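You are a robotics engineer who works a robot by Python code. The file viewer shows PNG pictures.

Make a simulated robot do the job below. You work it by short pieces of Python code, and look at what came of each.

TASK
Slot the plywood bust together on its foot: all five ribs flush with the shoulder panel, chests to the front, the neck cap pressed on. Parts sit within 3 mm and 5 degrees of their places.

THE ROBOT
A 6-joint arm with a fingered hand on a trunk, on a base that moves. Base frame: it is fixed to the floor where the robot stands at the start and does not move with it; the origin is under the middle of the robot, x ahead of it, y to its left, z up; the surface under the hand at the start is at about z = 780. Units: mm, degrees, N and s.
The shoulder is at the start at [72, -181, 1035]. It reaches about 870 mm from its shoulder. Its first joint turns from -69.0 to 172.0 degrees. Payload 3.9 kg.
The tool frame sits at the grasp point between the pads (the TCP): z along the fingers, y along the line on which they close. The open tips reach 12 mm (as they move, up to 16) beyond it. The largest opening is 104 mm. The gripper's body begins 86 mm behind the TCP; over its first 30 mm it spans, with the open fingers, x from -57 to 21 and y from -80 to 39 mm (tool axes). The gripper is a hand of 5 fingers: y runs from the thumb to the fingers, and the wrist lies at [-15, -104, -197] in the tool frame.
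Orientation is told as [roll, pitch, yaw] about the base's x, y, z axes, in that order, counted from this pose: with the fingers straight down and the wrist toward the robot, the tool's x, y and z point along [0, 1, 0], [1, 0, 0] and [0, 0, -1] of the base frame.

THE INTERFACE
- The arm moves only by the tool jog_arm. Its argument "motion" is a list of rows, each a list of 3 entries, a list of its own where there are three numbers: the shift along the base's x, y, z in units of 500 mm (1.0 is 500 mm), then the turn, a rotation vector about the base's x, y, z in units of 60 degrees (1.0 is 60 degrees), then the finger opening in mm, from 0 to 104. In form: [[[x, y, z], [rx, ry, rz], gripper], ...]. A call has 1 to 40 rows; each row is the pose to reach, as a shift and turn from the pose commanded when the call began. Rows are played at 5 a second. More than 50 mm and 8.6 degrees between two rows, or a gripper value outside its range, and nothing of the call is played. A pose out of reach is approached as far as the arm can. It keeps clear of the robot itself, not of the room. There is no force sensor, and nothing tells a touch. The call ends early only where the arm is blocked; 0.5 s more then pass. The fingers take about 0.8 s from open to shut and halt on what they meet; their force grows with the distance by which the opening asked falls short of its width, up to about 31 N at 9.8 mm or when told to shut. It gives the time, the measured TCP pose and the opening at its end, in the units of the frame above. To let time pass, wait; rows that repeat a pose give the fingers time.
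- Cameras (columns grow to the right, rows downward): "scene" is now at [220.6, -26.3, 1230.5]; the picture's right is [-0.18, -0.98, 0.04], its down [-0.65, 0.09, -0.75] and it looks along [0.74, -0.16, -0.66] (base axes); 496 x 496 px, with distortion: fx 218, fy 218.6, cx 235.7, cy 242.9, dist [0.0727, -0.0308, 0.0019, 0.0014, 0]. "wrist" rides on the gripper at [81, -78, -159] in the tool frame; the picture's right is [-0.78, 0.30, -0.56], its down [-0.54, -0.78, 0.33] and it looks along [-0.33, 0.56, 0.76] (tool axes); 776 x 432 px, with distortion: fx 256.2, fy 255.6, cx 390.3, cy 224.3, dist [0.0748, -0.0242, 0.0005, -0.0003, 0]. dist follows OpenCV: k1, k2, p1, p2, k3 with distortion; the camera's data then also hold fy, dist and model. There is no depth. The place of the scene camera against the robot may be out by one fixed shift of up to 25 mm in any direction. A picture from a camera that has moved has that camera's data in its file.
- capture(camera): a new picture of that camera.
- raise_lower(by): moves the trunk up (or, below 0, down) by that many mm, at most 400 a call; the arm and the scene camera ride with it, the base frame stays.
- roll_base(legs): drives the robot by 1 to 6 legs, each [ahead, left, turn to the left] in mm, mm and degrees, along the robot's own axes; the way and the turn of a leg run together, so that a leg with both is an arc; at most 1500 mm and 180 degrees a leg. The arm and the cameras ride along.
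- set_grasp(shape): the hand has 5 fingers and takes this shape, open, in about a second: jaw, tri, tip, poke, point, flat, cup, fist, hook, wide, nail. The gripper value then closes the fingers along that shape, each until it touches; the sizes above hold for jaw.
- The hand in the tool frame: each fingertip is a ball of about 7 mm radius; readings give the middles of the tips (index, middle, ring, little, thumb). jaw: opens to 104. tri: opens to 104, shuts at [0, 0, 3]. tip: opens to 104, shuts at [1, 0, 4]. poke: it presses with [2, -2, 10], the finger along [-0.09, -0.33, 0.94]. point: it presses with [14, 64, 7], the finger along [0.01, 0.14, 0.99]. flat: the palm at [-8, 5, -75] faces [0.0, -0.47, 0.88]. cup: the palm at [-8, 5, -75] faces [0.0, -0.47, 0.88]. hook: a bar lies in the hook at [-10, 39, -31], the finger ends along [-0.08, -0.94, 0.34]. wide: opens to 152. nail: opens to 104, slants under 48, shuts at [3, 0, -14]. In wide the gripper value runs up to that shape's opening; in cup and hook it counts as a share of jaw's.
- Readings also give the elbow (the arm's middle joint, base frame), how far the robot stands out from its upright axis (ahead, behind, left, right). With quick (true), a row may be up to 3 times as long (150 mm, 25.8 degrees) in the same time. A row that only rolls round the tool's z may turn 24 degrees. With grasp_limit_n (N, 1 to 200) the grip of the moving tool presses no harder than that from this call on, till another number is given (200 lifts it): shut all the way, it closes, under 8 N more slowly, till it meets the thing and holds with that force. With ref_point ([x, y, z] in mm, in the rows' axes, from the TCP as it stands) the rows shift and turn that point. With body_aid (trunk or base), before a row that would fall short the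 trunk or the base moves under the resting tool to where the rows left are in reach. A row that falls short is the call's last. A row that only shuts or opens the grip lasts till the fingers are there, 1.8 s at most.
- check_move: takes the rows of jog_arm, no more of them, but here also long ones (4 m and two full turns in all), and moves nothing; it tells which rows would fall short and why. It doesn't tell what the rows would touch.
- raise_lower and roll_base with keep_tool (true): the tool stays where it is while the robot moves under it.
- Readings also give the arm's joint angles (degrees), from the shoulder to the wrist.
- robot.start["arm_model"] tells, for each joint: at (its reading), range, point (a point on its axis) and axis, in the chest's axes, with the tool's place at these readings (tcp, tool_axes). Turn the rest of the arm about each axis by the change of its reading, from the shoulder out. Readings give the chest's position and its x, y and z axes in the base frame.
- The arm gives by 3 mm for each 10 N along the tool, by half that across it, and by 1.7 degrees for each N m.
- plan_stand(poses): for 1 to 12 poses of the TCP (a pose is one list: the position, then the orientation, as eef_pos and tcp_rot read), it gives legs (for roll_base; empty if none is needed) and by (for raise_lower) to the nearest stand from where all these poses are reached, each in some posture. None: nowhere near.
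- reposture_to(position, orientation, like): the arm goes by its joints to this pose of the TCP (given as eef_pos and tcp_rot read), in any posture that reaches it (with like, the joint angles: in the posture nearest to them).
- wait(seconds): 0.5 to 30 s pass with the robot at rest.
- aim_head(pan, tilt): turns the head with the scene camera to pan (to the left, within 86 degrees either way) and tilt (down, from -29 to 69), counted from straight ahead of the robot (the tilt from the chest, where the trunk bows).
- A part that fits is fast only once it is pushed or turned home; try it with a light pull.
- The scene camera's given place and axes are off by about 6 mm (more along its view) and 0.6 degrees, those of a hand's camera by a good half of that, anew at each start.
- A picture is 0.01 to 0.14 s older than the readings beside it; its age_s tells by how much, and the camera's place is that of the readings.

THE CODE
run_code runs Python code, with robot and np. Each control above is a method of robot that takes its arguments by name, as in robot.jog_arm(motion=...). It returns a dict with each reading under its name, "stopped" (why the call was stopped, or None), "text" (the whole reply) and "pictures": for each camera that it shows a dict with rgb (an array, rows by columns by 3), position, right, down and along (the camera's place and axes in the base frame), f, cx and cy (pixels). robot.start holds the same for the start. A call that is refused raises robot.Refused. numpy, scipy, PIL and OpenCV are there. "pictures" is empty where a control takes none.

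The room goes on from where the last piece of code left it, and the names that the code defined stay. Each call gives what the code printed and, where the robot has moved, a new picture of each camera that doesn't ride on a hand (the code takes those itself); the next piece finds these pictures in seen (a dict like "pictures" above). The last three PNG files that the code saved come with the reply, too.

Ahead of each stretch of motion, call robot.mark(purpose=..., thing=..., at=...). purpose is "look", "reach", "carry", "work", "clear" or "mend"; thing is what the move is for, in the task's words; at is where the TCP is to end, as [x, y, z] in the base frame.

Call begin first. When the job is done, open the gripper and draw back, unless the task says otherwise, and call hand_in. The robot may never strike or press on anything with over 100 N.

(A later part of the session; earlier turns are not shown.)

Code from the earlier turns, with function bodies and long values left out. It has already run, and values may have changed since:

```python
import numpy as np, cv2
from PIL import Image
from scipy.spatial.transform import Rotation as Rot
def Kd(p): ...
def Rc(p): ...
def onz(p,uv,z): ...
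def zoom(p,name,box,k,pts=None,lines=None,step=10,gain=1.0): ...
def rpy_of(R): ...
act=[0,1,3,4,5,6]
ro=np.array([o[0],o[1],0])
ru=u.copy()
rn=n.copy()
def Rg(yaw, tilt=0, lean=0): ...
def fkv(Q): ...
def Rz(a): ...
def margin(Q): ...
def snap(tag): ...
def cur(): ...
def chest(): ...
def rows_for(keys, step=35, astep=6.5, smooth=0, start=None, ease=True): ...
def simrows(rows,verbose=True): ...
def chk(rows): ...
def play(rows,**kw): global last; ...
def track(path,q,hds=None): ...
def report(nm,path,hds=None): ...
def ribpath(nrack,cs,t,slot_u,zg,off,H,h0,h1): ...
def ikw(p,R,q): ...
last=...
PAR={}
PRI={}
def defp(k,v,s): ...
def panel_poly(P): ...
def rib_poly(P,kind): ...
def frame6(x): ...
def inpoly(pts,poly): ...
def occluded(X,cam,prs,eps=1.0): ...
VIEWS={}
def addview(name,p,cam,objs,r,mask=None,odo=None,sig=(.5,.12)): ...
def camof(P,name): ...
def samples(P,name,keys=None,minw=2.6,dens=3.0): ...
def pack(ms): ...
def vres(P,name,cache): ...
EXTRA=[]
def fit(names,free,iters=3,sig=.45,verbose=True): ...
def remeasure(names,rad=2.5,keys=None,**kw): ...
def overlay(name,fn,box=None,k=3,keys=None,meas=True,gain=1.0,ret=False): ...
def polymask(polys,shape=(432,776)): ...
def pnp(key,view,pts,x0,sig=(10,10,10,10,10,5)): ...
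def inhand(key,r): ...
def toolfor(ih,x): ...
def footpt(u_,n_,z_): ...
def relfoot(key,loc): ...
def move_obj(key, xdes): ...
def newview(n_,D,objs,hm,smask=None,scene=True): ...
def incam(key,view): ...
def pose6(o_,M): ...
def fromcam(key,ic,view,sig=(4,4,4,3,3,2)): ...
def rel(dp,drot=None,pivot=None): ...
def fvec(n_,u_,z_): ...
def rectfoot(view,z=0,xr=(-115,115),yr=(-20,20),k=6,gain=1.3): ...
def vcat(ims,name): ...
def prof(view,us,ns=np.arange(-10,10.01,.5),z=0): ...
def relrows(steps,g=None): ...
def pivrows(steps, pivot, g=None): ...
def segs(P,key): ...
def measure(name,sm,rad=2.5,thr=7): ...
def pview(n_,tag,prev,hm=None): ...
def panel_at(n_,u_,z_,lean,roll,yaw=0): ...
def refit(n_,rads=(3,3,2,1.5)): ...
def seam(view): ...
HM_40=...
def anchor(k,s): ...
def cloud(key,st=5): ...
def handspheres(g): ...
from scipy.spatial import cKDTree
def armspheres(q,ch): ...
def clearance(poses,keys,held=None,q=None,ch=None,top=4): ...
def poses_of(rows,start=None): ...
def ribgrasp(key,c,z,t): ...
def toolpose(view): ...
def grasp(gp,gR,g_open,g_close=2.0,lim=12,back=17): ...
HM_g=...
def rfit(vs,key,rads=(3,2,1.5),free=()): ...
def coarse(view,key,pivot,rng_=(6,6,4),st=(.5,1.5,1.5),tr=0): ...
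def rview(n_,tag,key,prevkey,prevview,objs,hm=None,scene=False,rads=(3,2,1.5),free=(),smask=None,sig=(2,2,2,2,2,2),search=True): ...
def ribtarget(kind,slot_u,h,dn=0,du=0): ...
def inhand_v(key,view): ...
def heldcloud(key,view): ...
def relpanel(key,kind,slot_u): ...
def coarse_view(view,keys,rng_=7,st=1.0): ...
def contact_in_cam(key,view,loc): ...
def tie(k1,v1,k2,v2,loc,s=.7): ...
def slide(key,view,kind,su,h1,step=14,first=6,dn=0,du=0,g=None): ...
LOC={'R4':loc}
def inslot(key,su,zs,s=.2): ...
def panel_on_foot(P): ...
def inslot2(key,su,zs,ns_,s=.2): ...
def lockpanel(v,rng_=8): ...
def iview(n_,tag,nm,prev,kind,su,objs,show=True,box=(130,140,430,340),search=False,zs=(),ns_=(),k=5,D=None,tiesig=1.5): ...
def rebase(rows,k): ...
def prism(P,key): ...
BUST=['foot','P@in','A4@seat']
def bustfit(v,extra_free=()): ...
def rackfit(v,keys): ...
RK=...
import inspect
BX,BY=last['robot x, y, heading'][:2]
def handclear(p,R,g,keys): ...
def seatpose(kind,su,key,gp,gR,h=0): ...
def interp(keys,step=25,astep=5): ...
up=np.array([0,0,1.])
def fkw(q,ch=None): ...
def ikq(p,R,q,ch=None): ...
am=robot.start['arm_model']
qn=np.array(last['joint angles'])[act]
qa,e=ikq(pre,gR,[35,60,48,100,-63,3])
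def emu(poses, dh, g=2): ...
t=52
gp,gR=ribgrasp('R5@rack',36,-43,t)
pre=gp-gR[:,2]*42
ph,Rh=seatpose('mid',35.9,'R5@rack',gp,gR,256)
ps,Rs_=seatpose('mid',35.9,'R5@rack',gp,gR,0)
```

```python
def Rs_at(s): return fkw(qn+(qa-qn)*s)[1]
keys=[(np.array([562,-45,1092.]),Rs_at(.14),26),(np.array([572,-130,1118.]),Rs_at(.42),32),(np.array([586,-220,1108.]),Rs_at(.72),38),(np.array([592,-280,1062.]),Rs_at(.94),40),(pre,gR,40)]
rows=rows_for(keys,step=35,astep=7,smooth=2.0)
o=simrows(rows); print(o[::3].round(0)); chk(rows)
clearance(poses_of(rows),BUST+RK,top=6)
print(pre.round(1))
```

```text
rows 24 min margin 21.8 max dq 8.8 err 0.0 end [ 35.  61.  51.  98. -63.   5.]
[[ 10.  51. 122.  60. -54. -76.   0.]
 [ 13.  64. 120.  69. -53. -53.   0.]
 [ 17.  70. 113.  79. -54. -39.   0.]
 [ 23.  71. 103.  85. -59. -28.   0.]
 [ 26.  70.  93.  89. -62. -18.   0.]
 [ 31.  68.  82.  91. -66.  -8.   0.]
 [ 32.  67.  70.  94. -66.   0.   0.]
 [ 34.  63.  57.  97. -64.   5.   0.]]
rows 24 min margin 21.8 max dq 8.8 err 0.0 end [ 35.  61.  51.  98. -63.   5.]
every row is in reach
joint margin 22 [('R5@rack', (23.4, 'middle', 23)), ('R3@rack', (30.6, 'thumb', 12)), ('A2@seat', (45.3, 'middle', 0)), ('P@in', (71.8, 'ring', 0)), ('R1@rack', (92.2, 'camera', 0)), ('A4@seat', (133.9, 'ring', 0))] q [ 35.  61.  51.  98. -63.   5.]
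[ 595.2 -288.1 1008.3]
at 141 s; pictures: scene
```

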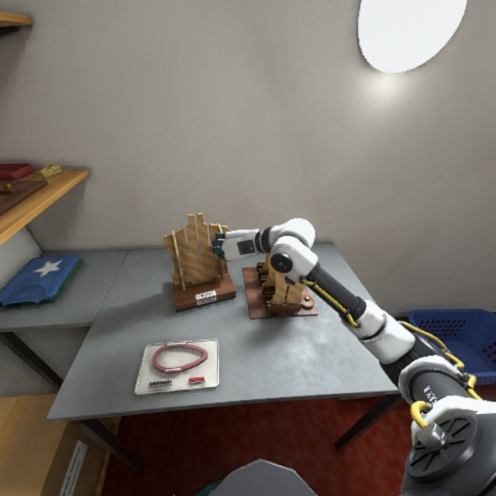

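```python
robot.mark(purpose='reach',thing='mid rib',at=[round(float(x)) for x in gp])
play(rows)
D=snap('preR5'); newview(51,D,RK,HM_40,scene=False)
Image.fromarray(D['W']['rgb']).save('a.png')
overlay('W51','b.png',(100,60,560,400),2.5,meas=False) if 'meas' in inspect.signature(overlay).parameters else None
```

```text
{'stopped': None, 'time': 146.8, 'eef_pos': [598.3, -288.5, 1008.9], 'tcp_rot': [52.0, 0.0, -18.3], 'finger_gap': 40.3, 'joint angles': [34.9, 61.0, 0.0, 51.8, 97.6, -63.5, 5.4], 'robot x, y, heading': [-22.3, 212.8, 9.6], 'chest position': [-42.5, 205.8, 1252.7], 'head pan, tilt': [-33.0, 36.0], 'trunk travel left (down, up)': [-355.0, 103.0]}
at 147 s; pictures: scene, a.png, b.png
```

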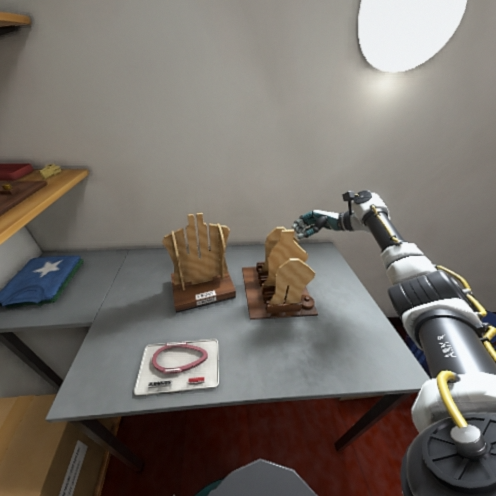

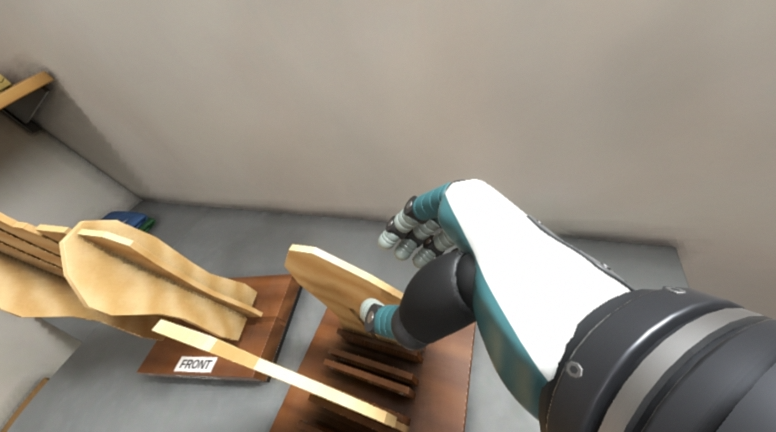

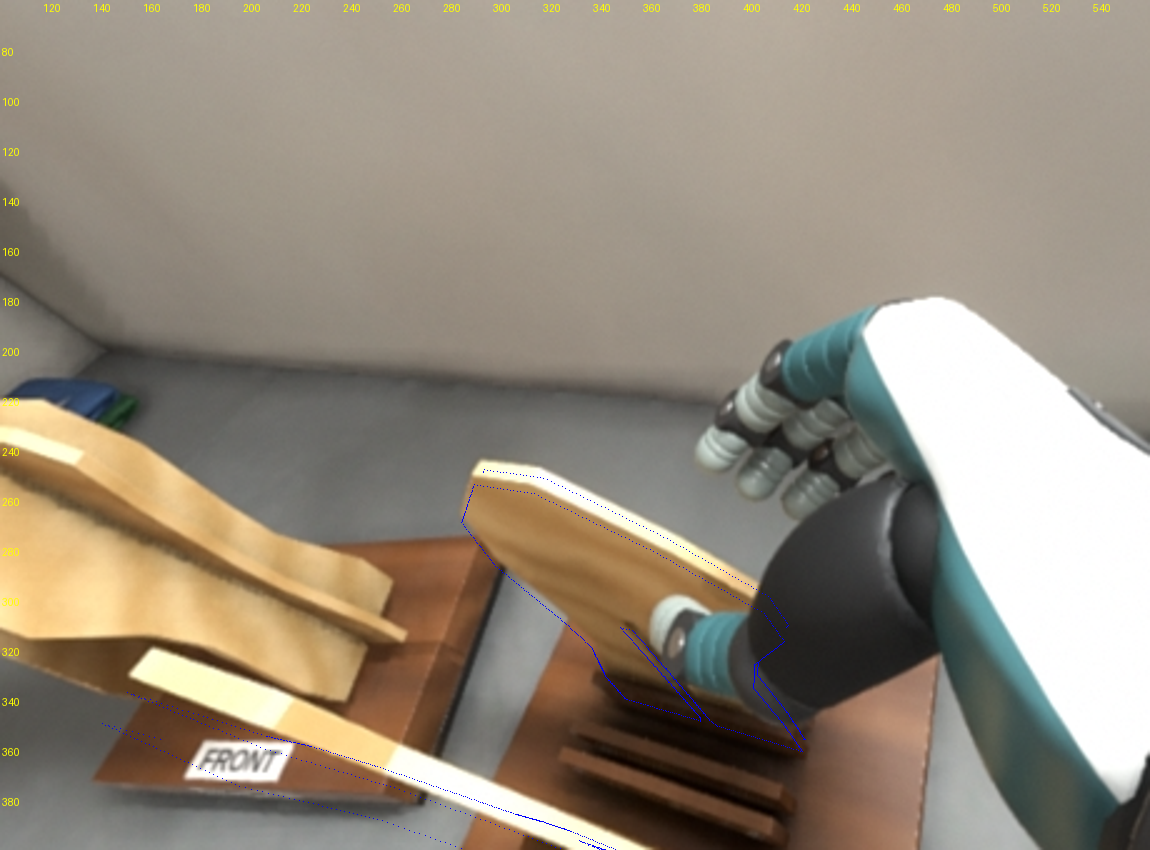

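```python
def leanrack(key,deg):
    o_,M=frame6(PAR[key]); kind={'1':'mid','5':'mid','3':'ctr'}[key[1]]; piv=o_+M@np.array([0,PAR[kind][15],0])
    Rm=Rot.from_rotvec(M[:,0]*np.radians(deg)).as_matrix(); PAR[key][:]=pose6(piv+Rm@(o_-piv),Rm@M)
b3=PAR['R3@rack'].copy(); leanrack('R3@rack',1.5); print(b3.round(1),PAR['R3@rack'].round(1))
if (PAR['R3@rack'][:3]-b3[:3])@rn<0: PAR['R3@rack'][:]=b3; leanrack('R3@rack',-1.5)
print(PAR['R3@rack'].round(1))
coarse_view('W51',['R5@rack'],5,1.0)
overlay('W51','b.png',(120,200,480,432),3,meas=False)
```

```text
[ 538.4 -197.8 1066.6  160.8    0.2    0.1] [ 531.5 -195.4 1066.5  160.8    1.7    0.1]
[ 545.3 -200.2 1066.5  160.8   -1.3    0.1]
coarse view W51 [ 0.111 -1.     4.     4.   ]
at 147 s; pictures: b.png
```

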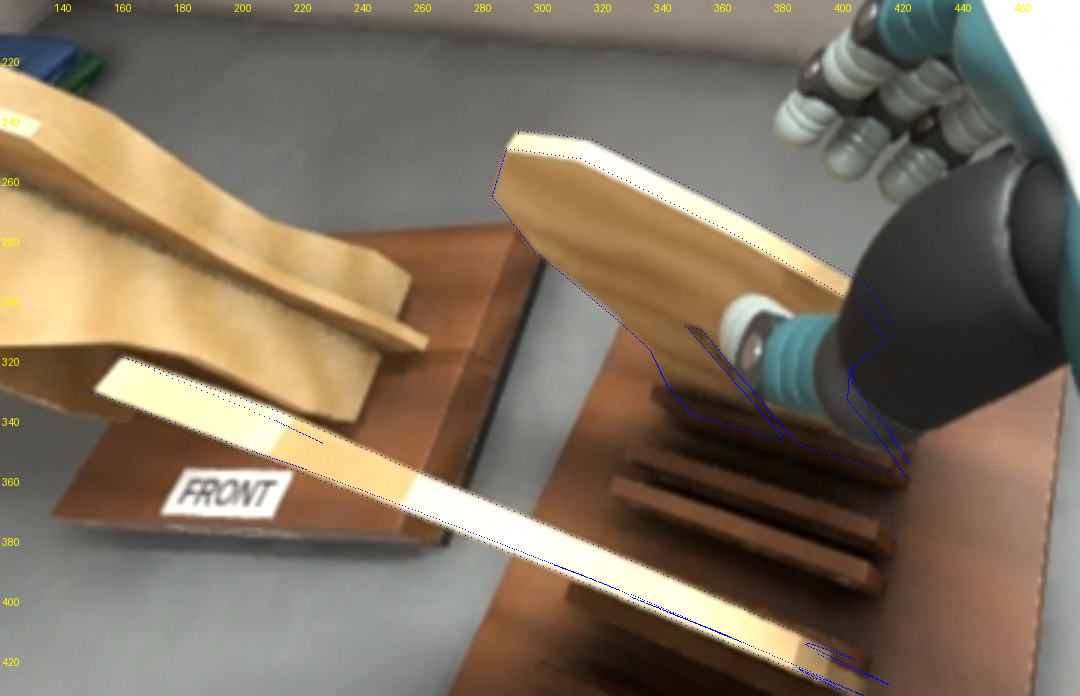

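```python
v='W51'; VIEWS[v]['objs']=RK+BUST if 'objs' in VIEWS[v] else None
print(VIEWS[v].keys())
rackfit(v,['R3@rack','R5@rack'])
overlay(v,'b.png',(60,200,480,432),3)
def gripfrom(key,view,c,z,t):
    gp,gR=ribgrasp(key,c,z,t); pt,Rt=toolpose(view); p,R=cur()
    # grip relative to the hand as seen, expressed in the robot's own readings
    return p+R@(Rt.T@(gp-pt)),R@Rt.T@gR
gp,gR=gripfrom('R5@rack',v,36,-43,52); print(gp.round(1),np.round(rpy_of(gR),1),(gR.T@(gp-cur()[0])).round(1))
```

```text
dict_keys(['p', 'cam', 'objs', 'hd', 'mask', 'odo', 'r'])
{'W51': (552, 0.14)}
R3@rack [ 545.64 -199.7  1066.46  161.01   -1.81    0.07]
R5@rack [ 617.94 -222.96 1025.62  160.76   -1.35   -0.36]
v [-0.13  4.28  3.92 -0.01  0.17 -0.12] tool [-0.7  2.3 -5.3]
[ 605.9 -258.7  987.6] [ 51.8  -0.1 -19.3] [ 2.2 -2.7 37.2]
at 147 s; pictures: b.png
```

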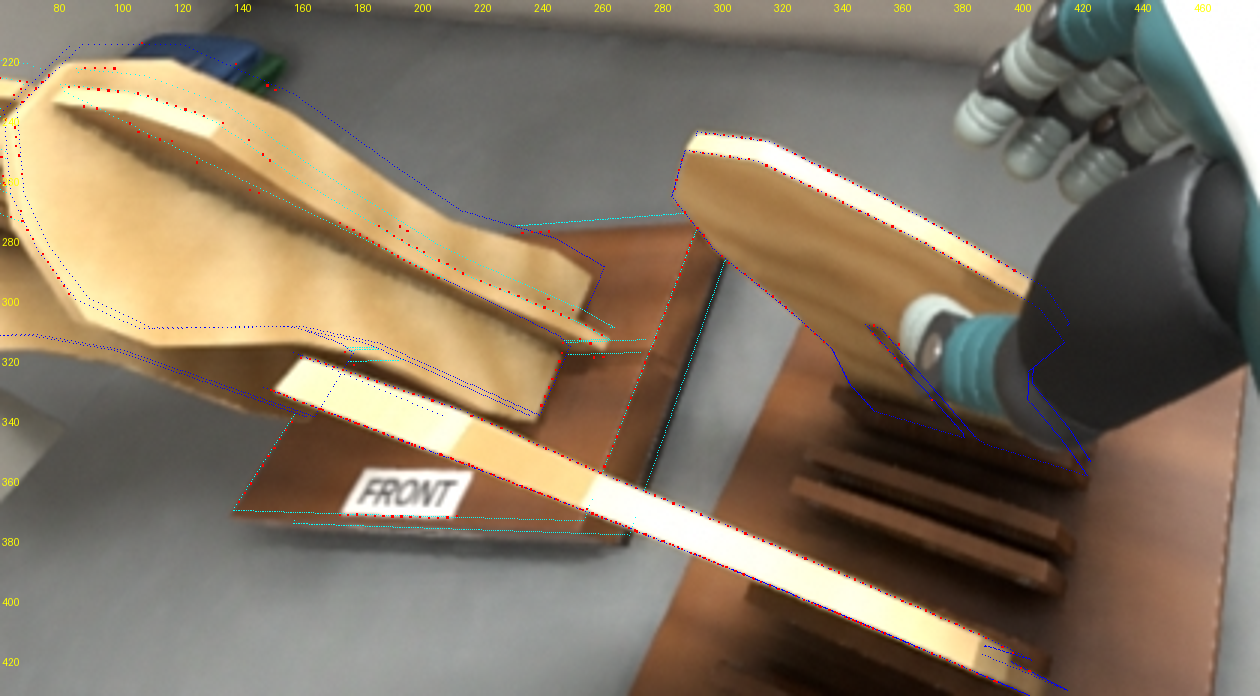

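```python
PAR['v_'+v][:]=0; PRI['v_'+v]=(np.zeros(6),np.array([1.2]*3+[.2]*3))
b5=PAR['R5@rack'].copy(); b3=PAR['R3@rack'].copy()
for rad in (4,3,2,1.5):
    remeasure([v],rad,keys=BUST); fit([v],['v_'+v],2,verbose=rad<2)
print(PAR['v_'+v].round(2))
overlay(v,'b.png',(0,180,480,432),2.6)
```

```text
{'W51': (491, 0.13)}
[ 1.74 -2.69  3.58 -0.    0.19  0.17]
at 147 s; pictures: b.png
```

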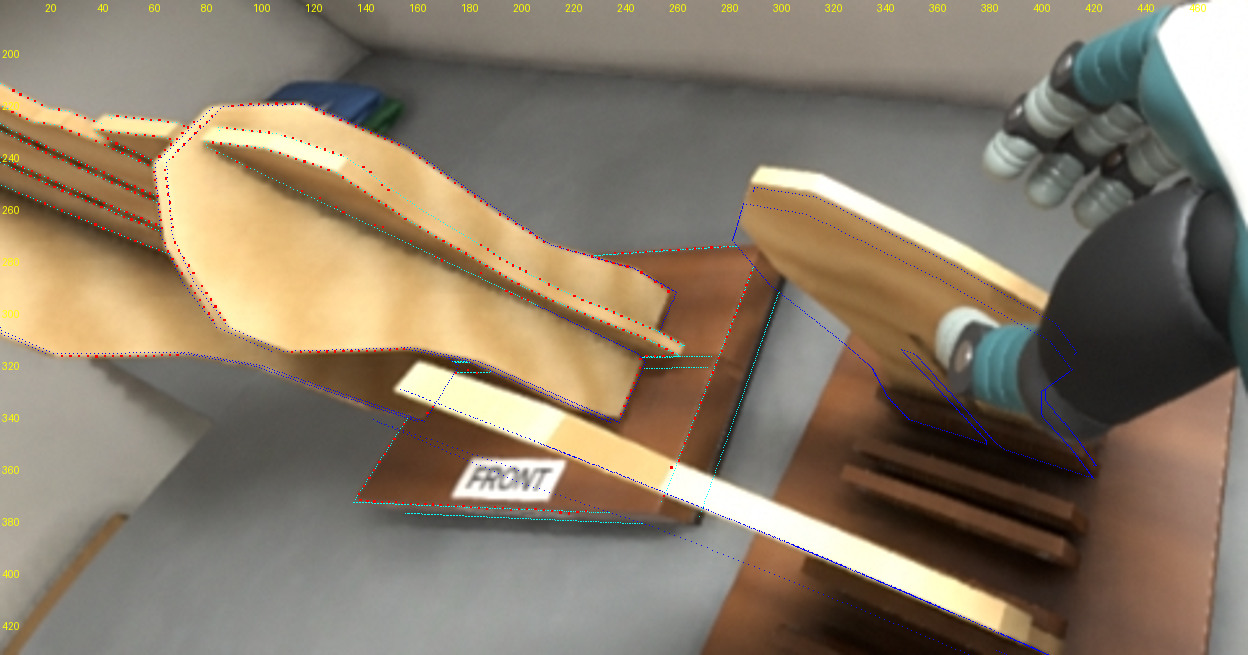

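```python
PAR['v_'+v][:]=[-0.13,4.28,3.92,-0.01,0.17,-0.12]
grasp(gp,gR,22)
D=snap('gripR5'); Image.fromarray(D['W']['rgb']).save('a.png')
pt,Rt=toolpose('W51')
```

```text
{'stopped': None, 'time': 147.6, 'eef_pos': [599.6, -273.0, 997.5], 'tcp_rot': [51.9, -0.4, -19.6], 'finger_gap': 26.3, 'joint angles': [27.6, 61.8, 0.0, 59.5, 99.2, -57.0, 9.8], 'robot x, y, heading': [-22.3, 212.8, 9.6], 'chest position': [-42.5, 205.9, 1252.7], 'head pan, tilt': [-33.0, 36.0], 'trunk travel left (down, up)': [-355.0, 103.0]}
left [ 1.8  1.2 18.3]
{'stopped': None, 'time': 150.0, 'eef_pos': [605.9, -257.8, 987.1], 'tcp_rot': [51.9, 0.1, -19.3], 'finger_gap': 2.2, 'joint angles': [26.9, 60.1, 0.0, 61.2, 97.1, -55.9, 11.5], 'robot x, y, heading': [-22.3, 212.8, 9.6], 'chest position': [-42.3, 205.9, 1252.7], 'head pan, tilt': [-33.0, 36.0], 'trunk travel left (down, up)': [-355.0, 103.0]}
[[5.8, 5.7, 4.4], [-11.5, 6.8, 3.1], [-27.1, 6.4, 1.0], [-42.4, 6.0, -10.9], [-0.2, -9.9, 2.2]] [-0.2  0.3 -1. ]
at 150 s; pictures: scene, a.png
```

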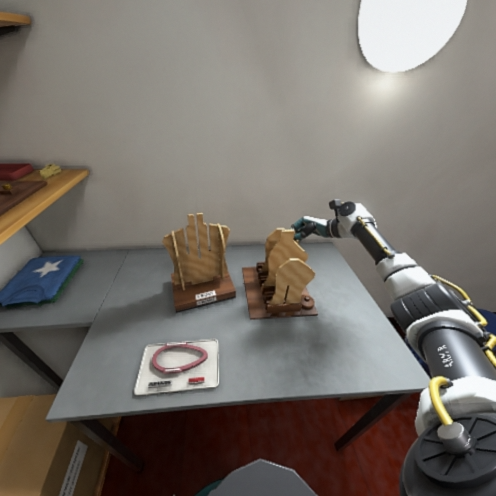

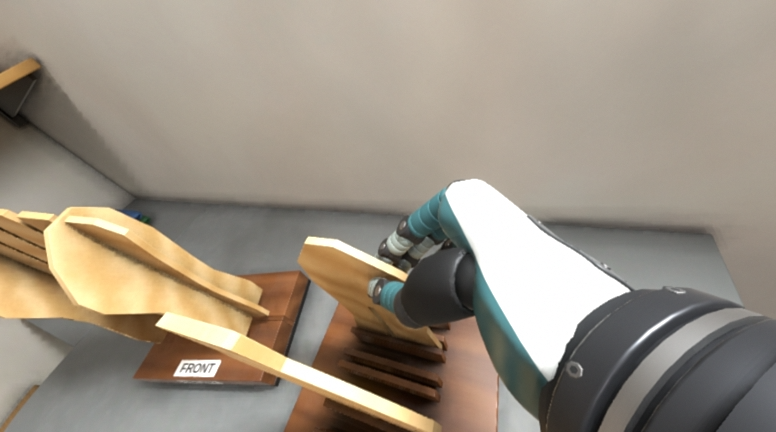

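```python
defp('R5@52',PAR['R5@rack'].copy(),[3,3,3,2,2,2]); newview(52,D,['R5@52','R3@rack'],HM_g,scene=False); PAR['v_W52'][:]=PAR['v_W51']; PRI['v_W52']=(PAR['v_W51'].copy(),np.array([.3]*3+[.05]*3))
rfit(['W52'],'R5@52',(4,3,2,1.5),[])
overlay('W52','a.png',(260,200,480,380),4)
robot.mark(purpose='carry',thing='mid rib',at=[631,100,1290])
rows=relrows([up*s for s in (4,14,32,54,70)])
chk(rows); play(rows)
D=snap('liftR5'); LOC['R5']=[36,-45,0]
key='R5@53'; newview(53,D,[key],HM_g,scene=False); PRI['v_W53']=(np.zeros(6),np.array([.3]*3+[.05]*3))
fromcam(key,incam('R5@52','W52'),'W53',(3,3,3,5,5,5))
coarse('W53',key,cur()[0]+cur()[1][:,2]*3,(8,9,3))
EXTRA[:]=[tie('R5@52','W52',key,'W53',LOC['R5'],1.5)]; rfit(['W53'],key,(3,2,1.5),[]); EXTRA[:]=[]
overlay('W53','b.png',(260,200,480,400),4)
```

```text
{'W52': (336, 0.25)}
R5@52 [ 619.42 -217.85 1023.05  163.5    -1.1    -0.33] [1.37 1.23 1.42 0.23 0.21 0.36] v [-0.49  4.91  2.47 -0.01  0.14 -0.19]
tips in part [[33.9, -38.4, -2.5], [45.7, -51.2, -3.2], [56.9, -62.2, -2.5], [75.7, -66.9, -1.2], [38.6, -42.1, 13.3]]
rows 5 min margin 55.5 max dq 2.8 err 0.0 end [ 30.  64.  66.  96. -60.  19.]
every row is in reach
{'stopped': None, 'time': 151.5, 'eef_pos': [606.0, -257.7, 1058.5], 'tcp_rot': [51.9, 0.2, -19.4], 'finger_gap': 1.1, 'joint angles': [28.5, 65.3, 0.0, 67.8, 96.2, -58.6, 20.9], 'robot x, y, heading': [-22.4, 212.8, 9.5], 'chest position': [-42.2, 205.9, 1252.7], 'head pan, tilt': [-33.0, 36.0], 'trunk travel left (down, up)': [-355.0, 103.0]}
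coarse [ 0.073 -7.5   -3.     3.   ]
{'W53': (131, 0.44)}
R5@53 [ 627.65 -221.36 1097.32  160.01   -8.35    2.42] [0.67 0.58 0.68 0.17 0.12 0.17] v [-0.    0.    0.01  0.    0.    0.  ]
tips in part [[33.0, -38.6, -3.9], [42.7, -51.6, -6.1], [55.7, -62.7, -5.0], [74.1, -67.3, -6.2], [37.3, -43.1, 12.2]]
at 152 s; pictures: scene, a.png, b.png
```

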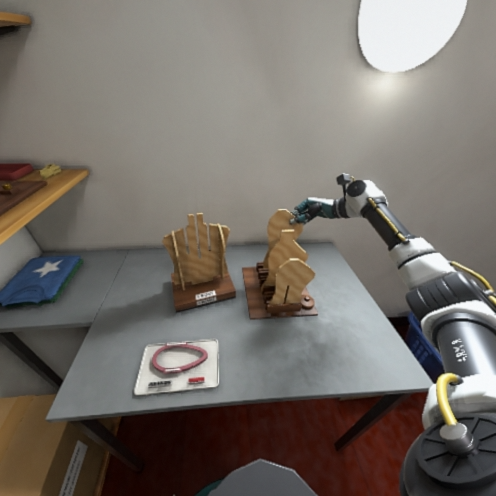

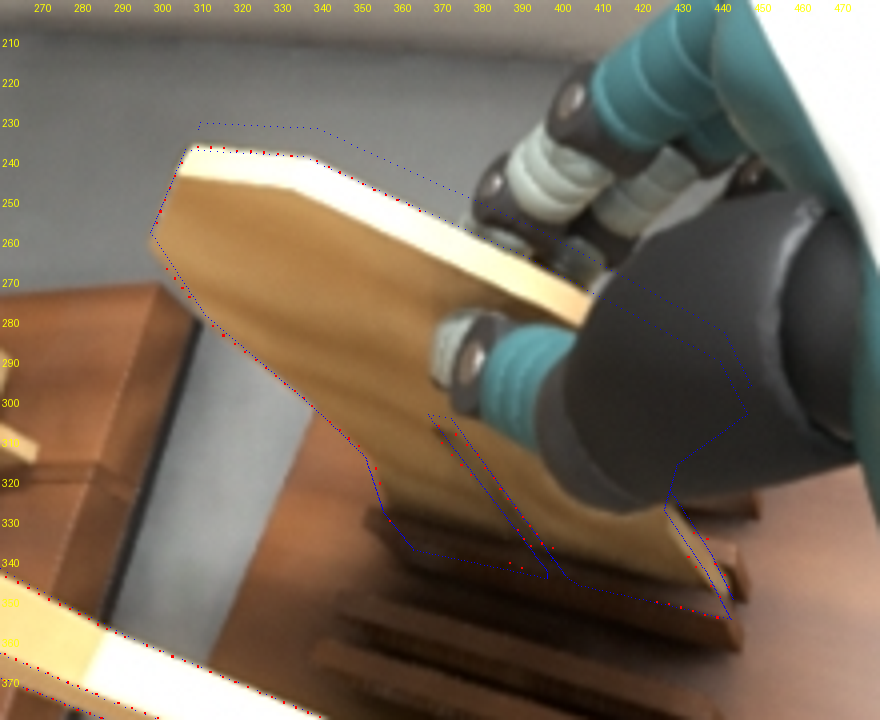

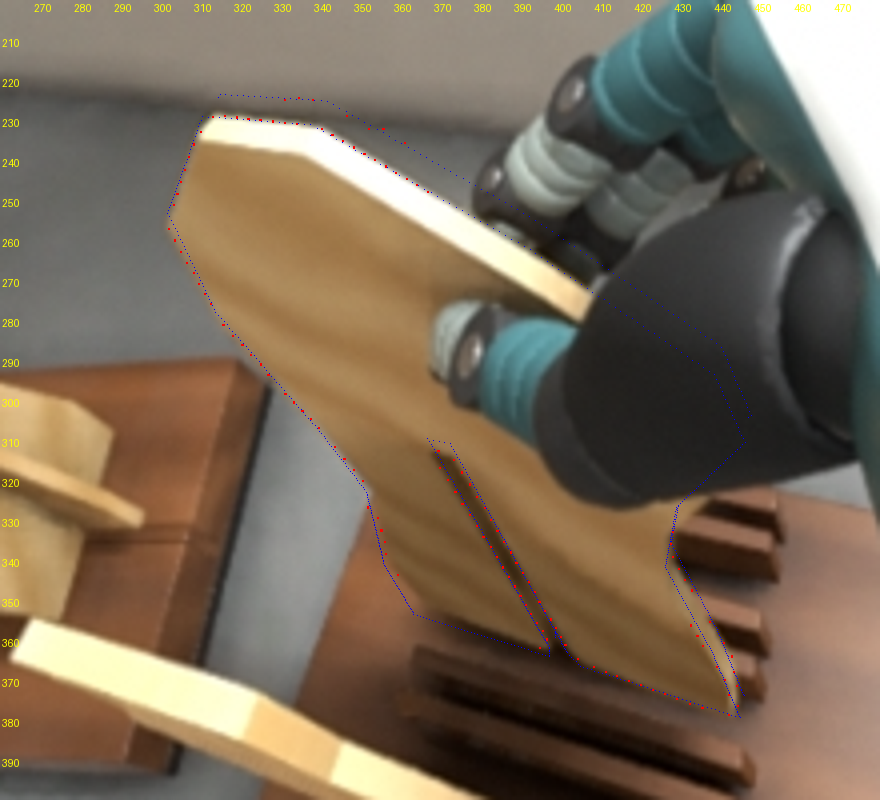

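```python
for key,vv in (('R5@52','W52'),('R5@53','W53')):
    o_,M=frame6(PAR[key]); defp(key,pose6(o_+M[:,2]*5,M),[3,3,3,5,5,5])
rfit(['W52'],'R5@52',(2.5,2,1.5),[])
coarse('W53','R5@53',cur()[0]+cur()[1][:,2]*3,(3,3,3))
EXTRA[:]=[tie('R5@52','W52','R5@53','W53',LOC['R5'],1.5)]; rfit(['W53'],'R5@53',(2.5,2,1.5),[]); EXTRA[:]=[]
overlay('W53','b.png',(260,200,480,400),4)
```

```text
{'W52': (338, 0.25)}
R5@52 [ 610.94 -219.19 1026.17  160.87   -1.04    0.04] [0.68 0.65 0.75 0.17 0.09 0.21] v [-0.49  4.92  2.5  -0.    0.14 -0.19]
tips in part [[29.5, -41.7, -11.6], [41.1, -54.5, -12.9], [52.3, -65.5, -12.6], [71.1, -70.3, -12.2], [34.8, -45.3, 3.9]]
coarse [ 0.075  1.5   -3.     0.   ]
{'W53': (151, 0.14)}
R5@53 [ 619.95 -222.63 1099.44  157.07   -6.32    2.03] [0.63 0.55 0.63 0.14 0.09 0.15] v [ 0.   -0.   -0.01 -0.   -0.   -0.  ]
tips in part [[29.1, -39.6, -11.0], [38.8, -52.4, -13.3], [52.0, -63.4, -12.5], [70.4, -67.8, -14.5], [34.2, -43.4, 5.0]]
at 152 s; pictures: b.png
```

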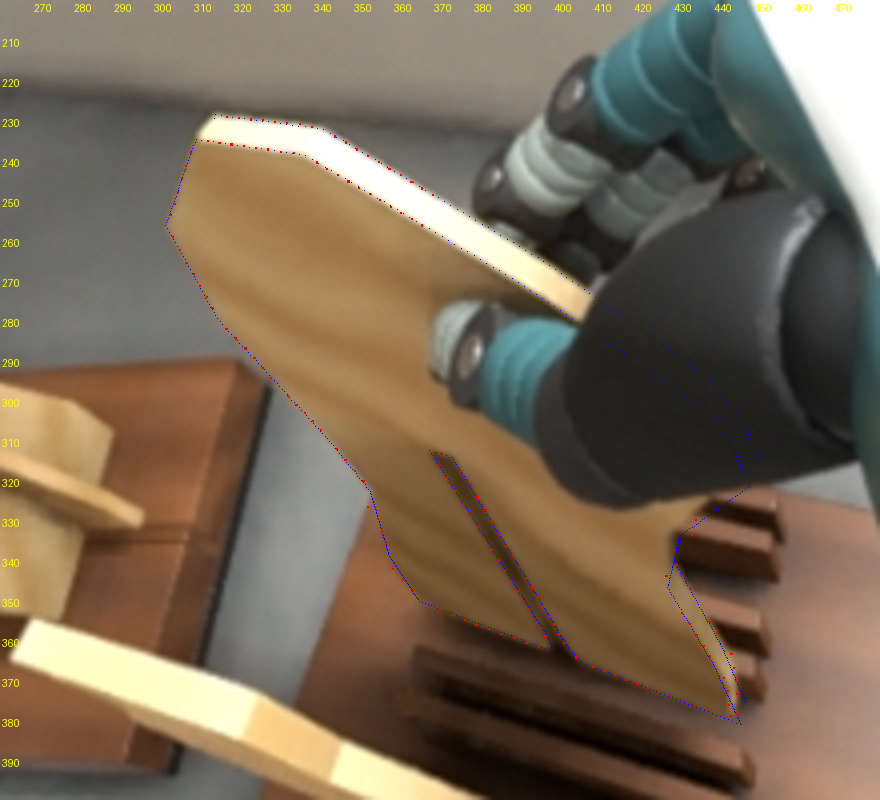

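```python
def tipsin(key,view,P=None):
    P=P or PAR; p,R=toolpose(view); o_,M=frame6(P[key]); return (np.array(VIEWS[view]['r']['fingertips'])@R.T+p-o_)@M
for k,vv in (('R2@44','W44'),('R2@45','W45'),('R2@46','W46'),('R2@47','W47'),('R5@52','W52'),('R5@53','W53')):
    T=tipsin(k,vv); print(k,((T[:2,2].mean()+T[4,2])/2).round(1),T[:,2].round(1))
for k in PAR:
    if k.startswith('R4@') and k[3:].isdigit() and 'W'+k[3:] in VIEWS: T=tipsin(k,'W'+k[3:]); print(k,((T[:2,2].mean()+T[4,2])/2).round(1),T[:,2].round(1))
print(PAR['mW'].round(2))
sv=PAR['R5@53'].copy()
def centred(key,view,off,s=.2):
    p,R=toolpose(view); X=np.array(VIEWS[view]['r']['fingertips'])@R.T+p; m=(X[:2].mean(0)+X[4])/2
    def f(P):
        o_,M=frame6(P[key]); return ((m-o_)@M[:,2]-off)/s
    return f
for off in (-3,-1.5,0,1.5,2.5):
    EXTRA[:]=[centred('R5@53','W53',off,.05)]; print('off',off); rfit(['W53'],'R5@53',(2,2,1.5),[]); EXTRA[:]=[]
overlay('W53','b.png',(280,210,460,390),5)
```

```text
R2@44 -0.6 [ 6.1  8.6  8.8  8.4 -8.5]
R2@45 -1.4 [ 6.1  6.5  7.1  7.9 -9.1]
R2@46 -3.6 [  4.    4.3   4.9   5.7 -11.3]
R2@47 -3.6 [  3.9   4.3   5.    6.1 -11.3]
R5@52 -4.2 [-11.6 -12.9 -12.6 -12.2   3.9]
R5@53 -3.6 [-11.  -13.3 -12.5 -14.5   5. ]
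R4@32 1.0 [ 8.7  9.6  9.1  5.7 -7.2]
R4@33 -0.4 [ 6.8  8.5  8.2  7.5 -8.4]
R4@34 -1.1 [ 6.8  7.5  6.6  5.9 -9.4]
R4@35 -1.5 [ 6.5  7.2  6.4  5.8 -9.8]
R4@36 -1.2 [ 6.8  7.5  6.6  5.9 -9.5]
R4@37 -2.4 [  5.5   6.3   5.6   5.  -10.7]
R4@38 -3.1 [  4.8   5.5   4.7   4.  -11.5]
R4@39 -0.7 [ 7.3  7.9  8.1  6.5 -9. ]
R4@40 -1.4 [ 5.8  7.1  7.1  5.4 -9.2]
[ 0.19 -0.47  0.36  0.   -0.16 -0.04]
off -3
{'W53': (150, 0.13)}
R5@53 [ 620.92 -221.63 1098.27  157.25   -6.49    2.26] [0.24 0.53 0.51 0.12 0.09 0.13] v [-0.06  0.11 -0.1   0.01  0.01 -0.  ]
tips in part [[30.3, -38.6, -10.2], [39.9, -51.5, -12.5], [53.1, -62.5, -11.7], [71.5, -67.0, -13.6], [35.3, -42.5, 5.8]]
off -1.5
{'W53': (146, 0.13)}
R5@53 [ 622.59 -220.68 1096.89  157.44   -6.66    2.55] [0.25 0.57 0.53 0.12 0.09 0.14] v [ 0.04 -0.07  0.06 -0.01 -0.    0.  ]
tips in part [[31.7, -37.6, -9.2], [41.3, -50.5, -11.6], [54.4, -61.6, -10.8], [72.7, -66.2, -12.6], [36.7, -41.6, 6.8]]
off 0
{'W53': (145, 0.14)}
R5@53 [ 625.   -219.02 1094.72  157.79   -6.95    2.99] [0.25 0.58 0.53 0.13 0.09 0.14] v [ 0.1  -0.19  0.17 -0.02 -0.01  0.  ]
tips in part [[34.0, -35.9, -7.6], [43.5, -49.0, -10.0], [56.5, -60.2, -9.2], [74.8, -64.9, -10.9], [38.9, -40.0, 8.4]]
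off 1.5
{'W53': (150, 0.25)}
R5@53 [ 627.3  -217.26 1092.57  158.14   -7.24    3.48] [0.25 0.58 0.53 0.13 0.1  0.15] v [ 0.14 -0.25  0.23 -0.03 -0.01  0.  ]
tips in part [[36.3, -34.4, -6.0], [45.7, -47.5, -8.4], [58.6, -58.8, -7.6], [76.9, -63.7, -9.3], [41.1, -38.6, 10.0]]
off 2.5
{'W53': (150, 0.25)}
R5@53 [ 628.75 -216.17 1091.16  158.38   -7.45    3.76] [0.25 0.59 0.54 0.13 0.1  0.15] v [ 0.14 -0.26  0.24 -0.03 -0.01  0.  ]
tips in part [[37.8, -33.4, -4.9], [47.1, -46.6, -7.3], [59.9, -57.9, -6.5], [78.2, -62.9, -8.1], [42.5, -37.7, 11.1]]
at 152 s; pictures: b.png
```

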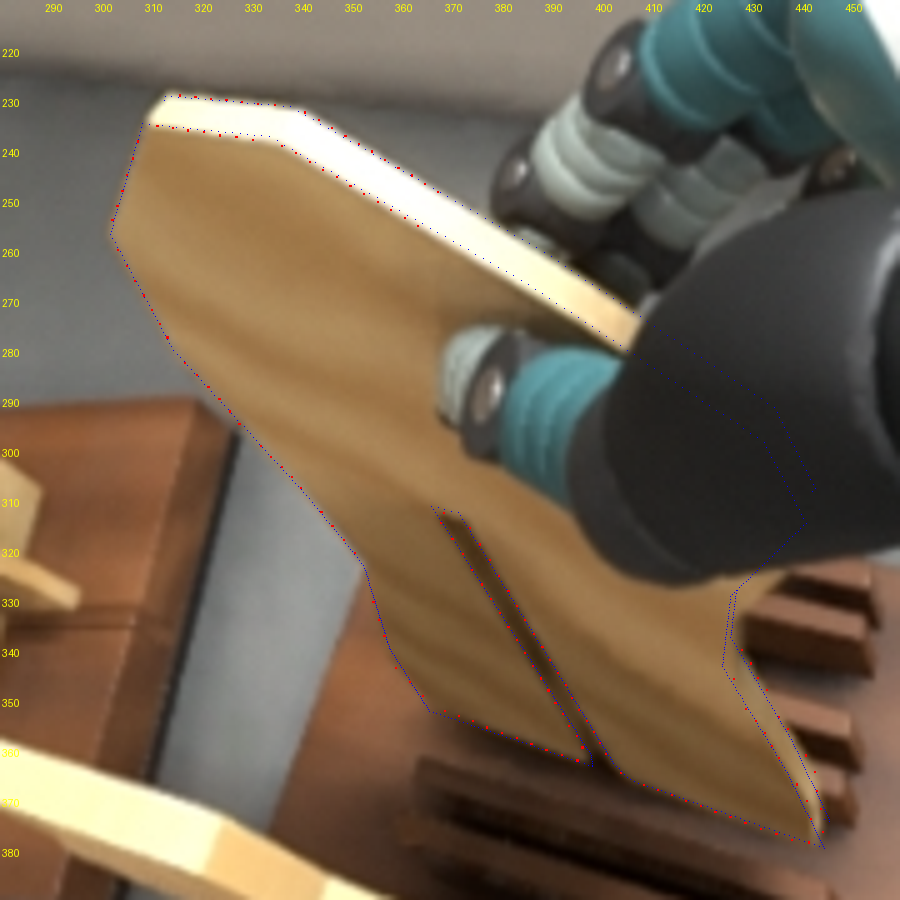

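```python
EXTRA[:]=[centred('R5@53','W53',.3,.15)]; rfit(['W53'],'R5@53',(2,2,1.5),[]); EXTRA[:]=[]
CEN={'R5':.3,'R1':.3,'R3':.3}
def iview(n_,tag,nm,prev,kind,su,objs,show=True,box=(130,140,430,340),search=False,zs=(),ns_=(),k=5,D=None,tiesig=1.5,lock=True):
    key='%s@%d'%(nm,n_); D=D or snap(tag); v='W%d'%n_; newview(n_,D,list(objs)+[key],HM_g,scene=False); PRI['v_'+v]=(np.zeros(6),np.array([1.2]*3+[.2]*3))
    ic=incam('%s@%d'%(nm,prev),'W%d'%prev); PAR['v_'+v]=PAR['v_W%d'%prev].clip(-1,1)*[1,1,1,.2,.2,.2]; fromcam(key,ic,v,(3,3,3,2,2,2))
    if lock: lockpanel(v)
    if search: coarse(v,key,cur()[0]+cur()[1][:,2]*3,(4,4,4))
    anchor('foot',[.5,.5,.2,.15]); EXTRA[:]=[panel_on_foot,tie('%s@%d'%(nm,prev),'W%d'%prev,key,v,LOC[nm],tiesig),centred2(key,v,CEN[nm],.25)]+([inslot2(key,su,zs,ns_)] if len(zs) else [])
    rfit([v],key,(2.5,2,1.5),['P@in','foot']); EXTRA[:]=[]
    out=relpanel(key,kind,su)
    if show: overlay(v,'b.png',box,k,gain=1.1)
    return out
def centred2(key,view,off,s=.2):
    # fingertip midpoint, fixed in the camera's frame
    p,R=toolpose(view); X=np.array(VIEWS[view]['r']['fingertips'])@R.T+p; m=(X[:2].mean(0)+X[4])/2
    c=camof(PAR,view); mc=Rc(c)@(m-c['position'])
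    def f(P):
        c=camof(P,view); o_,M=frame6(P[key]); return ((c['position']+Rc(c).T@mc-o_)@M[:,2]-off)/s
    return f
ih=inhand_v('R5@53','W53'); held=heldcloud('R5@53','W53')
ph,Rh=toolfor(ih,ribtarget('mid',35.9,252)); ps,Rs_=toolfor(ih,ribtarget('mid',35.9,0)); print(ph.round(1),np.round(rpy_of(Rh),1))
for hd in (9.6,15,20,25):
    path=interp([(ph+up*45,Rh),(ph,Rh),(ps,Rs_),(ps-Rs_[:,2]*60,Rs_)]); report('hd %.0f'%hd,path,[hd]*len(path))
```

```text
{'W53': (145, 0.22)}
R5@53 [ 625.79 -218.45 1093.99  157.89   -7.05    3.15] [0.31 0.59 0.56 0.13 0.1  0.15] v [ 0.12 -0.22  0.2  -0.02 -0.01  0.  ]
tips in part [[34.8, -35.4, -7.1], [44.2, -48.5, -9.5], [57.2, -59.7, -8.6], [75.5, -64.5, -10.4], [39.6, -39.6, 8.9]]
[ 625.2   98.9 1290.5] [ 56.3  -7.1 -93.6]
hd 10
      69  -20   75  -71  -94   95 ->   28  -27   89  -82  -73  115  minmargin -4 at 16 j1; dq 5 err 0
      67  -14   99  111  100 -105 ->   26  -22  113  107   78  -87  minmargin 0 at 16 j1; dq 5 err 0
hd 15
      68  -14   79  -70  -96   93 ->   27  -21   93  -78  -78  114  minmargin 2 at 16 j1; dq 4 err 0
      66   -7  103  112  104 -107 ->   25  -14  117  111   85  -86  minmargin 8 at 16 j1; dq 4 err 0
hd 20
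      67   -8   84  -69  -99   91 ->   26  -15   97  -74  -82  113  minmargin 8 at 16 j1; dq 4 err 0
      65    0  107  113  107 -108 ->   24   -6  120  114   92  -85  minmargin 7 at 0 j4; dq 4 err 0
hd 25
      66   -2   88  -67 -101   89 ->   24   -8  101  -71  -87  113  minmargin 13 at 0 j4; dq 4 err 0
      64    6  110  115  112 -110 ->   23    3  123  118  100  -83  minmargin 3 at 0 j4; dq 4 err 0
at 152 s; pictures: none, as the robot has not moved
```

```python
print({k:v for k,v in last.items() if k not in ('pictures','text')})
print('robot centre in rack frame n,u',((np.array([BX,BY,0])-ro)@rn).round(0),((np.array([BX,BY,0])-ro)@ru).round(0))
def virt(p,R,dh):
    c=np.array([BX,BY,0]); return c+Rz(-dh)@(p-c),Rz(-dh)@R
dh=10.5
pv,Rv=virt(ph+up*45,Rh,dh); print(pv.round(0),np.round(rpy_of(Rv),0))
qn=np.array(last['joint angles'])[act]; qv,e=ikq(pv,Rv,[67,-8,84,-69,-99,91]); print(qv.round(0),e)
for s in np.linspace(0,1,9):
    p,R=fkw(qn+(qv-qn)*s); print(round(s,2),p.round(0),np.round(rpy_of(R)),(held@R.T+p)[:,2].min().round(0))
p0,R0_=cur()
def slerp(Ra,Rb,s): return Rot.from_rotvec(Rot.from_matrix(Rb@Ra.T).as_rotvec()*s).as_matrix()@Ra
keys=[(p0+[0,10,100],slerp(p0*0+R0_ if False else R0_,Rv,.08),2),(np.array([606,-200,1270.]),slerp(R0_,Rv,.35),2),(np.array([604,-110,1328.]),slerp(R0_,Rv,.72),2),(pv,Rv,2)]
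rows=rows_for(keys,step=32,astep=6,smooth=2.0); o=simrows(rows); print(o.round(0)); chk(rows)
clearance(poses_of(rows),BUST+['R1@rack','R3@rack'],held,top=6)
```

```text
{'stopped': None, 'time': 151.5, 'eef_pos': [606.0, -257.7, 1058.5], 'tcp_rot': [51.9, 0.2, -19.4], 'finger_gap': 1.1, 'shape': 'jaw', 'fingertips': [[5.4, 6.2, 4.5], [-10.9, 6.5, 4.3], [-27.3, 3.7, 0.1], [-41.9, 4.0, -12.1], [1.3, -10.4, 2.4]], 'joint angles': [28.5, 65.3, 0.0, 67.8, 96.2, -58.6, 20.9], 'elbow': [166.5, -241.8, 1140.9], "joints allow a turn about the tool's z of": [80.0, -30.0], 'trunk travel left (down, up)': [-355.0, 103.0], 'robot x, y, heading': [-22.4, 212.8, 9.5], 'stands out': [570.0, 289.0, 291.0, 720.0], 'chest position': [-42.2, 205.9, 1252.7], 'chest axes': [[0.9848, 0.1711, -0.0294], [-0.171, 0.9853, 0.0047], [0.0298, 0.0004, 0.9996]], 'head pan, tilt': [-33.0, 36.0]}
robot centre in rack frame n,u -560.0 208.0
[ 594.  -17. 1335.] [  56.   -7. -104.]
[ 67.  -8.  85. -69. -99.  90.] 1.8768480723034124e-13
0.0 [ 605. -254. 1063.] [ 52.   0. -19.] 857.0
0.12 [ 627. -226. 1029.] [ 45.   4. -22.] 816.0
0.25 [ 652. -197. 1018.] [ 38.   5. -27.] 800.0
0.38 [ 677. -168. 1029.] [ 33.   4. -35.] 808.0
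0.5 [ 696. -138. 1063.] [ 30.   0. -45.] 840.0
0.62 [ 702. -108. 1117.] [ 31.  -5. -57.] 893.0
0.75 [ 689.  -78. 1186.] [ 36.  -9. -71.] 964.0
0.88 [ 654.  -48. 1262.] [ 45. -10. -87.] 1047.0
1.0 [ 594.  -17. 1335.] [  56.   -7. -104.] 1133.0
rows 19 min margin -39.4 max dq 17.5 err 1.7 end [-20. 186. 109. 100. -58. 188.]
[[ 29.  66.  68.  96. -58.  23.   0.]
 [ 27.  69.  74.  95. -56.  30.   0.]
 [ 25.  73.  79.  93. -54.  37.   0.]
 [ 22.  77.  85.  90. -50.  47.   0.]
 [ 18.  82.  90.  86. -46.  60.   0.]
 [ 16.  86.  96.  77. -43.  75.   2.]
 [ 15.  89. 101.  67. -45.  90.   0.]
 [  9.  97. 105.  59. -43. 107.   0.]
 [  5. 103. 109.  53. -44. 123.   0.]
 [  1. 111. 112.  48. -46. 137.   0.]
 [ -2. 119. 114.  46. -49. 150.   0.]
 [ -5. 128. 116.  48. -52. 161.   0.]
 [ -8. 137. 117.  51. -55. 170.   0.]
 [-10. 147. 117.  58. -56. 178.   0.]
 [-13. 157. 117.  66. -57. 184.   0.]
 [-15. 168. 116.  76. -57. 188.   0.]
 [-17. 178. 113.  88. -57. 189.   0.]
 [-19. 184. 110.  96. -57. 188.   0.]
 [-20. 186. 109. 100. -58. 188.   0.]]
rows 19 min margin -39.4 max dq 17.5 err 1.7 end [-20. 186. 109. 100. -58. 188.]
would fall short: row 6, 7, 8, 9, 10, 11 (row 6: the arm can't take that pose from this posture; short by 27.0 mm and 5.0 degrees; another posture of the arm reaches the last pose; with body_aid the robot looks for a place from which the rows are in reach)
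joint margin -99 [('R3@rack', (24.1, 'held', 8)), ('P@in', (70.4, 'held', 18)), ('A2@seat', (72.3, 'held', 18)), ('table', (84.9, 'held', 0)), ('R1@rack', (116.0, 'held', 6)), ('foot', (129.1, 'held', 0))] q [-20. 186. 109. 100. -58. 188.]
at 152 s; pictures: scene
```

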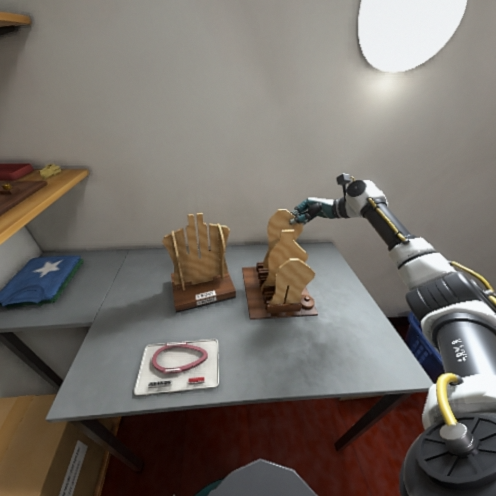

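```python
from scipy.interpolate import BSpline
from scipy.optimize import least_squares
def jacv(Q):
    p,R,Ps,As=fkv(Q); J=np.concatenate([np.cross(As,p[:,None]-Ps),200*As],2).transpose(0,2,1); return p,R,Ps,As,J
def smin(Q):
    J=jacv(np.atleast_2d(Q))[4]; return np.linalg.svd(J,compute_uv=False)[:,-1]*np.sign(np.linalg.det(J))
def planj(qa,qb,obst,held=None,g=2,ch=None,nc=4,N=28,clr=30,upv=None,tiltmax=15,init=None,smn=28,dirs=(None,None),wall=True,wj=1.0,verbose=True,nfev=40):
    ch=ch or chest(); cp,cR=ch; tree=cKDTree(np.vstack([cloud(k,8) for k in obst])); S,Nm=handspheres(g); S=S[::2]
    pts=S[:,:3]; rad=S[:,3]
    if held is not None:
        from scipy.cluster.vq import kmeans2
        hh=held[np.random.RandomState(0).choice(len(held),min(len(held),90),replace=False)]; pts=np.vstack([pts,hh]); rad=np.r_[rad,np.zeros(len(hh))]
    n_=nc+2; kn=np.r_[[0]*3,np.linspace(0,1,n_-2),[1]*3]; ss=np.linspace(0,1,N); B=BSpline.design_matrix(ss,kn,3).toarray()
    gre=np.array([kn[i+1:i+4].mean() for i in range(n_)]); C0=qa+(qb-qa)*gre[:,None] if init is None else np.array([np.interp(gre,np.linspace(0,1,len(init)),np.array(init)[:,j]) for j in range(6)]).T
    sg=np.sign(smin(qa)[0]); 
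    def geo(Q):
        p,R,Ps,As,J=jacv(Q); P=cp+p@cR.T; Rw=cR@R; X=np.einsum('nij,kj->nki',Rw,pts)+P[:,None]
        Pw=cp+Ps@cR.T; Aw=As@cR.T; fe=Pw[:,3]+Aw[:,3]*((Pw[:,4]-Pw[:,3])*Aw[:,3]).sum(1,keepdims=True)
        A=np.stack([Pw[:,2],(Pw[:,2]+Pw[:,3])/2,Pw[:,3],(Pw[:,3]+fe)/2,fe,(fe+Pw[:,4])/2,Pw[:,4]],1); X=np.concatenate([X,A],1); r=np.r_[rad,[60,58,58,42,50,50,50]]
        d=tree.query(X.reshape(-1,3),distance_upper_bound=200)[0].reshape(len(Q),-1).clip(0,200)-r
        d=np.minimum(d,np.where((X-ro)@rn>-235,X[...,2]-r-781,999)); d=np.minimum(d,420-(X-ro)@rn-r)
        return P,Rw,d.min(1),np.linalg.svd(J,compute_uv=False)[:,-1]*np.sign(np.linalg.det(J))*sg
    _,_,de,se=geo(np.array([qa,qb]))
    need=np.minimum(clr,np.minimum(de[0]+ss*N*4,de[1]+(1-ss)*N*4)-1); sneed=np.minimum(smn,np.minimum(se[0]+ss*60,se[1]+(1-ss)*60))
    mneed=np.minimum(12,np.minimum(margin(qa[None])[0]+ss*40,margin(qb[None])[0]+(1-ss)*40))
    def res(x):
        Q=B@np.vstack([qa,x.reshape(nc,6),qb]); P,Rw,d,s=geo(Q)
        dR=Rot.from_matrix(Rw[1:]@Rw[:-1].transpose(0,2,1)).as_rotvec(degrees=True); dP=np.diff(P,axis=0)
        out=[dP.ravel()*.25,dR.ravel()*1.0,np.diff(Q,axis=0).ravel()*.5*wj,np.diff(dP,axis=0).ravel()*1.0,np.diff(dR,axis=0).ravel()*3,np.maximum(need-d,0)*3,np.maximum(sneed-s,0)*4,np.maximum(mneed-margin(Q),0)*4]
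        if upv is not None: out.append(np.maximum(np.degrees(np.arccos(np.clip((Rw@upv)[:,2],-1,1)))-tiltmax,0)*3)
        for dv,k in zip(dirs,(0,-1)):
            if dv is not None: out.append(np.cross(dP[k],dv)*3)
        return np.concatenate(out)
    r=least_squares(res,C0[1:-1].ravel(),diff_step=None,x_scale=10.,max_nfev=nfev,jac=lambda x:(lambda r0:np.array([(res(x+.05*e)-r0)/.05 for e in np.eye(len(x))]).T)(res(x)))
    Cc=np.vstack([qa,r.x.reshape(nc,6),qb]); Q=BSpline(kn,Cc,3)(np.linspace(0,1,120)); P,Rw,d,s=geo(Q)
    if verbose: print('cost %.0f len %.0f clear %.0f smin %.0f margin %.0f'%(r.cost,np.linalg.norm(np.diff(P,axis=0),axis=1).sum(),d.min(),s.min(),margin(Q).min()))
    return Q,P,Rw
def rows_from(P,Rw,start,end,g0,g1,step=35,astep=6.5,Q=None,qstep=9):
    # spread the small model error so that the path starts and ends at the given poses
    s=np.linspace(0,1,len(P))[:,None]; P=P+(start[0]-P[0])*(1-s)+(end[0]-P[-1])*s
    e0=Rot.from_matrix(start[1]@Rw[0].T).as_rotvec(); e1=Rot.from_matrix(end[1]@Rw[-1].T).as_rotvec(); Rw=Rot.from_rotvec(e0*(1-s)+e1*s).as_matrix()@Rw
    L=np.maximum(np.linalg.norm(np.diff(P,axis=0),axis=1)/step,np.degrees(Rot.from_matrix(Rw[1:]@Rw[:-1].transpose(0,2,1)).magnitude())/astep)
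    if Q is not None: L=np.maximum(L,np.abs(np.diff(Q,axis=0)).max(1)/qstep)
    T=np.r_[0,np.cumsum(L)]; n_=int(np.ceil(T[-1]))+2; w=np.ones(n_); w[0]=.45; w[-1]=.3; w[-2]=.7; ts=np.cumsum(w)/w.sum()*T[-1]
    RV=Rot.from_matrix(Rw@start[1].T).as_rotvec(degrees=True); V=np.c_[P-start[0],RV,g0+(g1-g0)*T/T[-1]]
    X=np.array([np.interp(ts,T,V[:,j]) for j in range(7)]).T
    return [[list(map(float,x[:3]/500)),list(map(float,x[3:6]/60)),float(x[6])] for x in X]
print(smin(np.array([qn,qv])), smin(qn+(qv-qn)*np.linspace(0,1,11)[:,None]).round(0))
upv=ih[1][:,1]
import time; t0=time.time()
Q,P,Rw=planj(qn,qv,BUST+['R1@rack','R3@rack'],held,upv=upv,tiltmax=18,dirs=(up,None)); print(time.time()-t0)
for i in range(0,120,12): print(Q[i].round(0),P[i].round(0),np.round(rpy_of(Rw[i])),smin(Q[i]).round(0))
```

```text
[ -40.06327996 -111.6354306 ] [ -40.  -48.  -56.  -67.  -79.  -91.  -99. -103. -107. -111. -112.]
cost 565 len 384 clear 30 smin 40 margin 15
7.105559825897217
[ 28.  65.  68.  96. -59.  21.] [ 605. -254. 1063.] [ 52.   0. -19.] [-40.]
[ 31.  66.  75.  83. -63.  36.] [ 609. -249. 1093.] [ 47.   3. -24.] [-41.]
[ 35.  62.  82.  68. -69.  49.] [ 620. -234. 1122.] [ 43.   4. -30.] [-45.]
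[ 40.  56.  87.  52. -76.  59.] [ 633. -215. 1152.] [ 41.   3. -38.] [-53.]
[ 45.  48.  92.  35. -84.  67.] [ 643. -192. 1181.] [ 40.   0. -46.] [-63.]
[ 50.  38.  95.  18. -91.  71.] [ 647. -166. 1207.] [ 41.  -3. -55.] [-72.]
[ 54.  28.  97.  -1. -97.  74.] [ 644. -138. 1233.] [ 43.  -4. -65.] [-81.]
[ 57.  18.  97. -19. -99.  77.] [ 635. -109. 1258.] [ 47.  -5. -75.] [-93.]
[ 61.   8.  95. -38. -99.  79.] [ 623.  -79. 1284.] [ 50.  -6. -85.] [-106.]
[ 64.  -1.  91. -55. -99.  84.] [ 608.  -47. 1311.] [ 53.  -7. -95.] [-115.]
at 152 s; pictures: none, as the robot has not moved
```

```python
c=seen['scene'] if 'scene' in seen else D['S']
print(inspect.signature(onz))
for nm,u in (('right leg foot',(338,447)),('left leg foot',(139,467)),('teal thing',(208,488)),('basket',(420,375)),('box',(95,480))):
    X=onz(D['S'],u,0); print(nm,np.round(X),np.linalg.norm(X[:2]-[BX,BY]).round(0))
zoom(D['S'],(0,380,496,496),2) if False else None
Image.fromarray(D['S']['rgb'][370:]).resize((1488,378),Image.BICUBIC).save('a.png')
rows=rows_from(P,Rw,cur(),(pv,Rv),2,2,step=32,Q=Q); chk(rows); clearance(poses_of(rows),BUST+['R1@rack','R3@rack'],held,top=6)
```

```text
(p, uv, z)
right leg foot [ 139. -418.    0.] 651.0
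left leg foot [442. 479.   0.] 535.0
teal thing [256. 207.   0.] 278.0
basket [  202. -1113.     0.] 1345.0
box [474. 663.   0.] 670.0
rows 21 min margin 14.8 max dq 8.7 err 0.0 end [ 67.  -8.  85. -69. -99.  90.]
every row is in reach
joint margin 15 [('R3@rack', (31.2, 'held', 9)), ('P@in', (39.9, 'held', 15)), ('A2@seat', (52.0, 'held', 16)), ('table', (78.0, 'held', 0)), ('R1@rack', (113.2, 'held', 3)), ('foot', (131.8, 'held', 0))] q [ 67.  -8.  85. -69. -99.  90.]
at 152 s; pictures: scene, a.png
```

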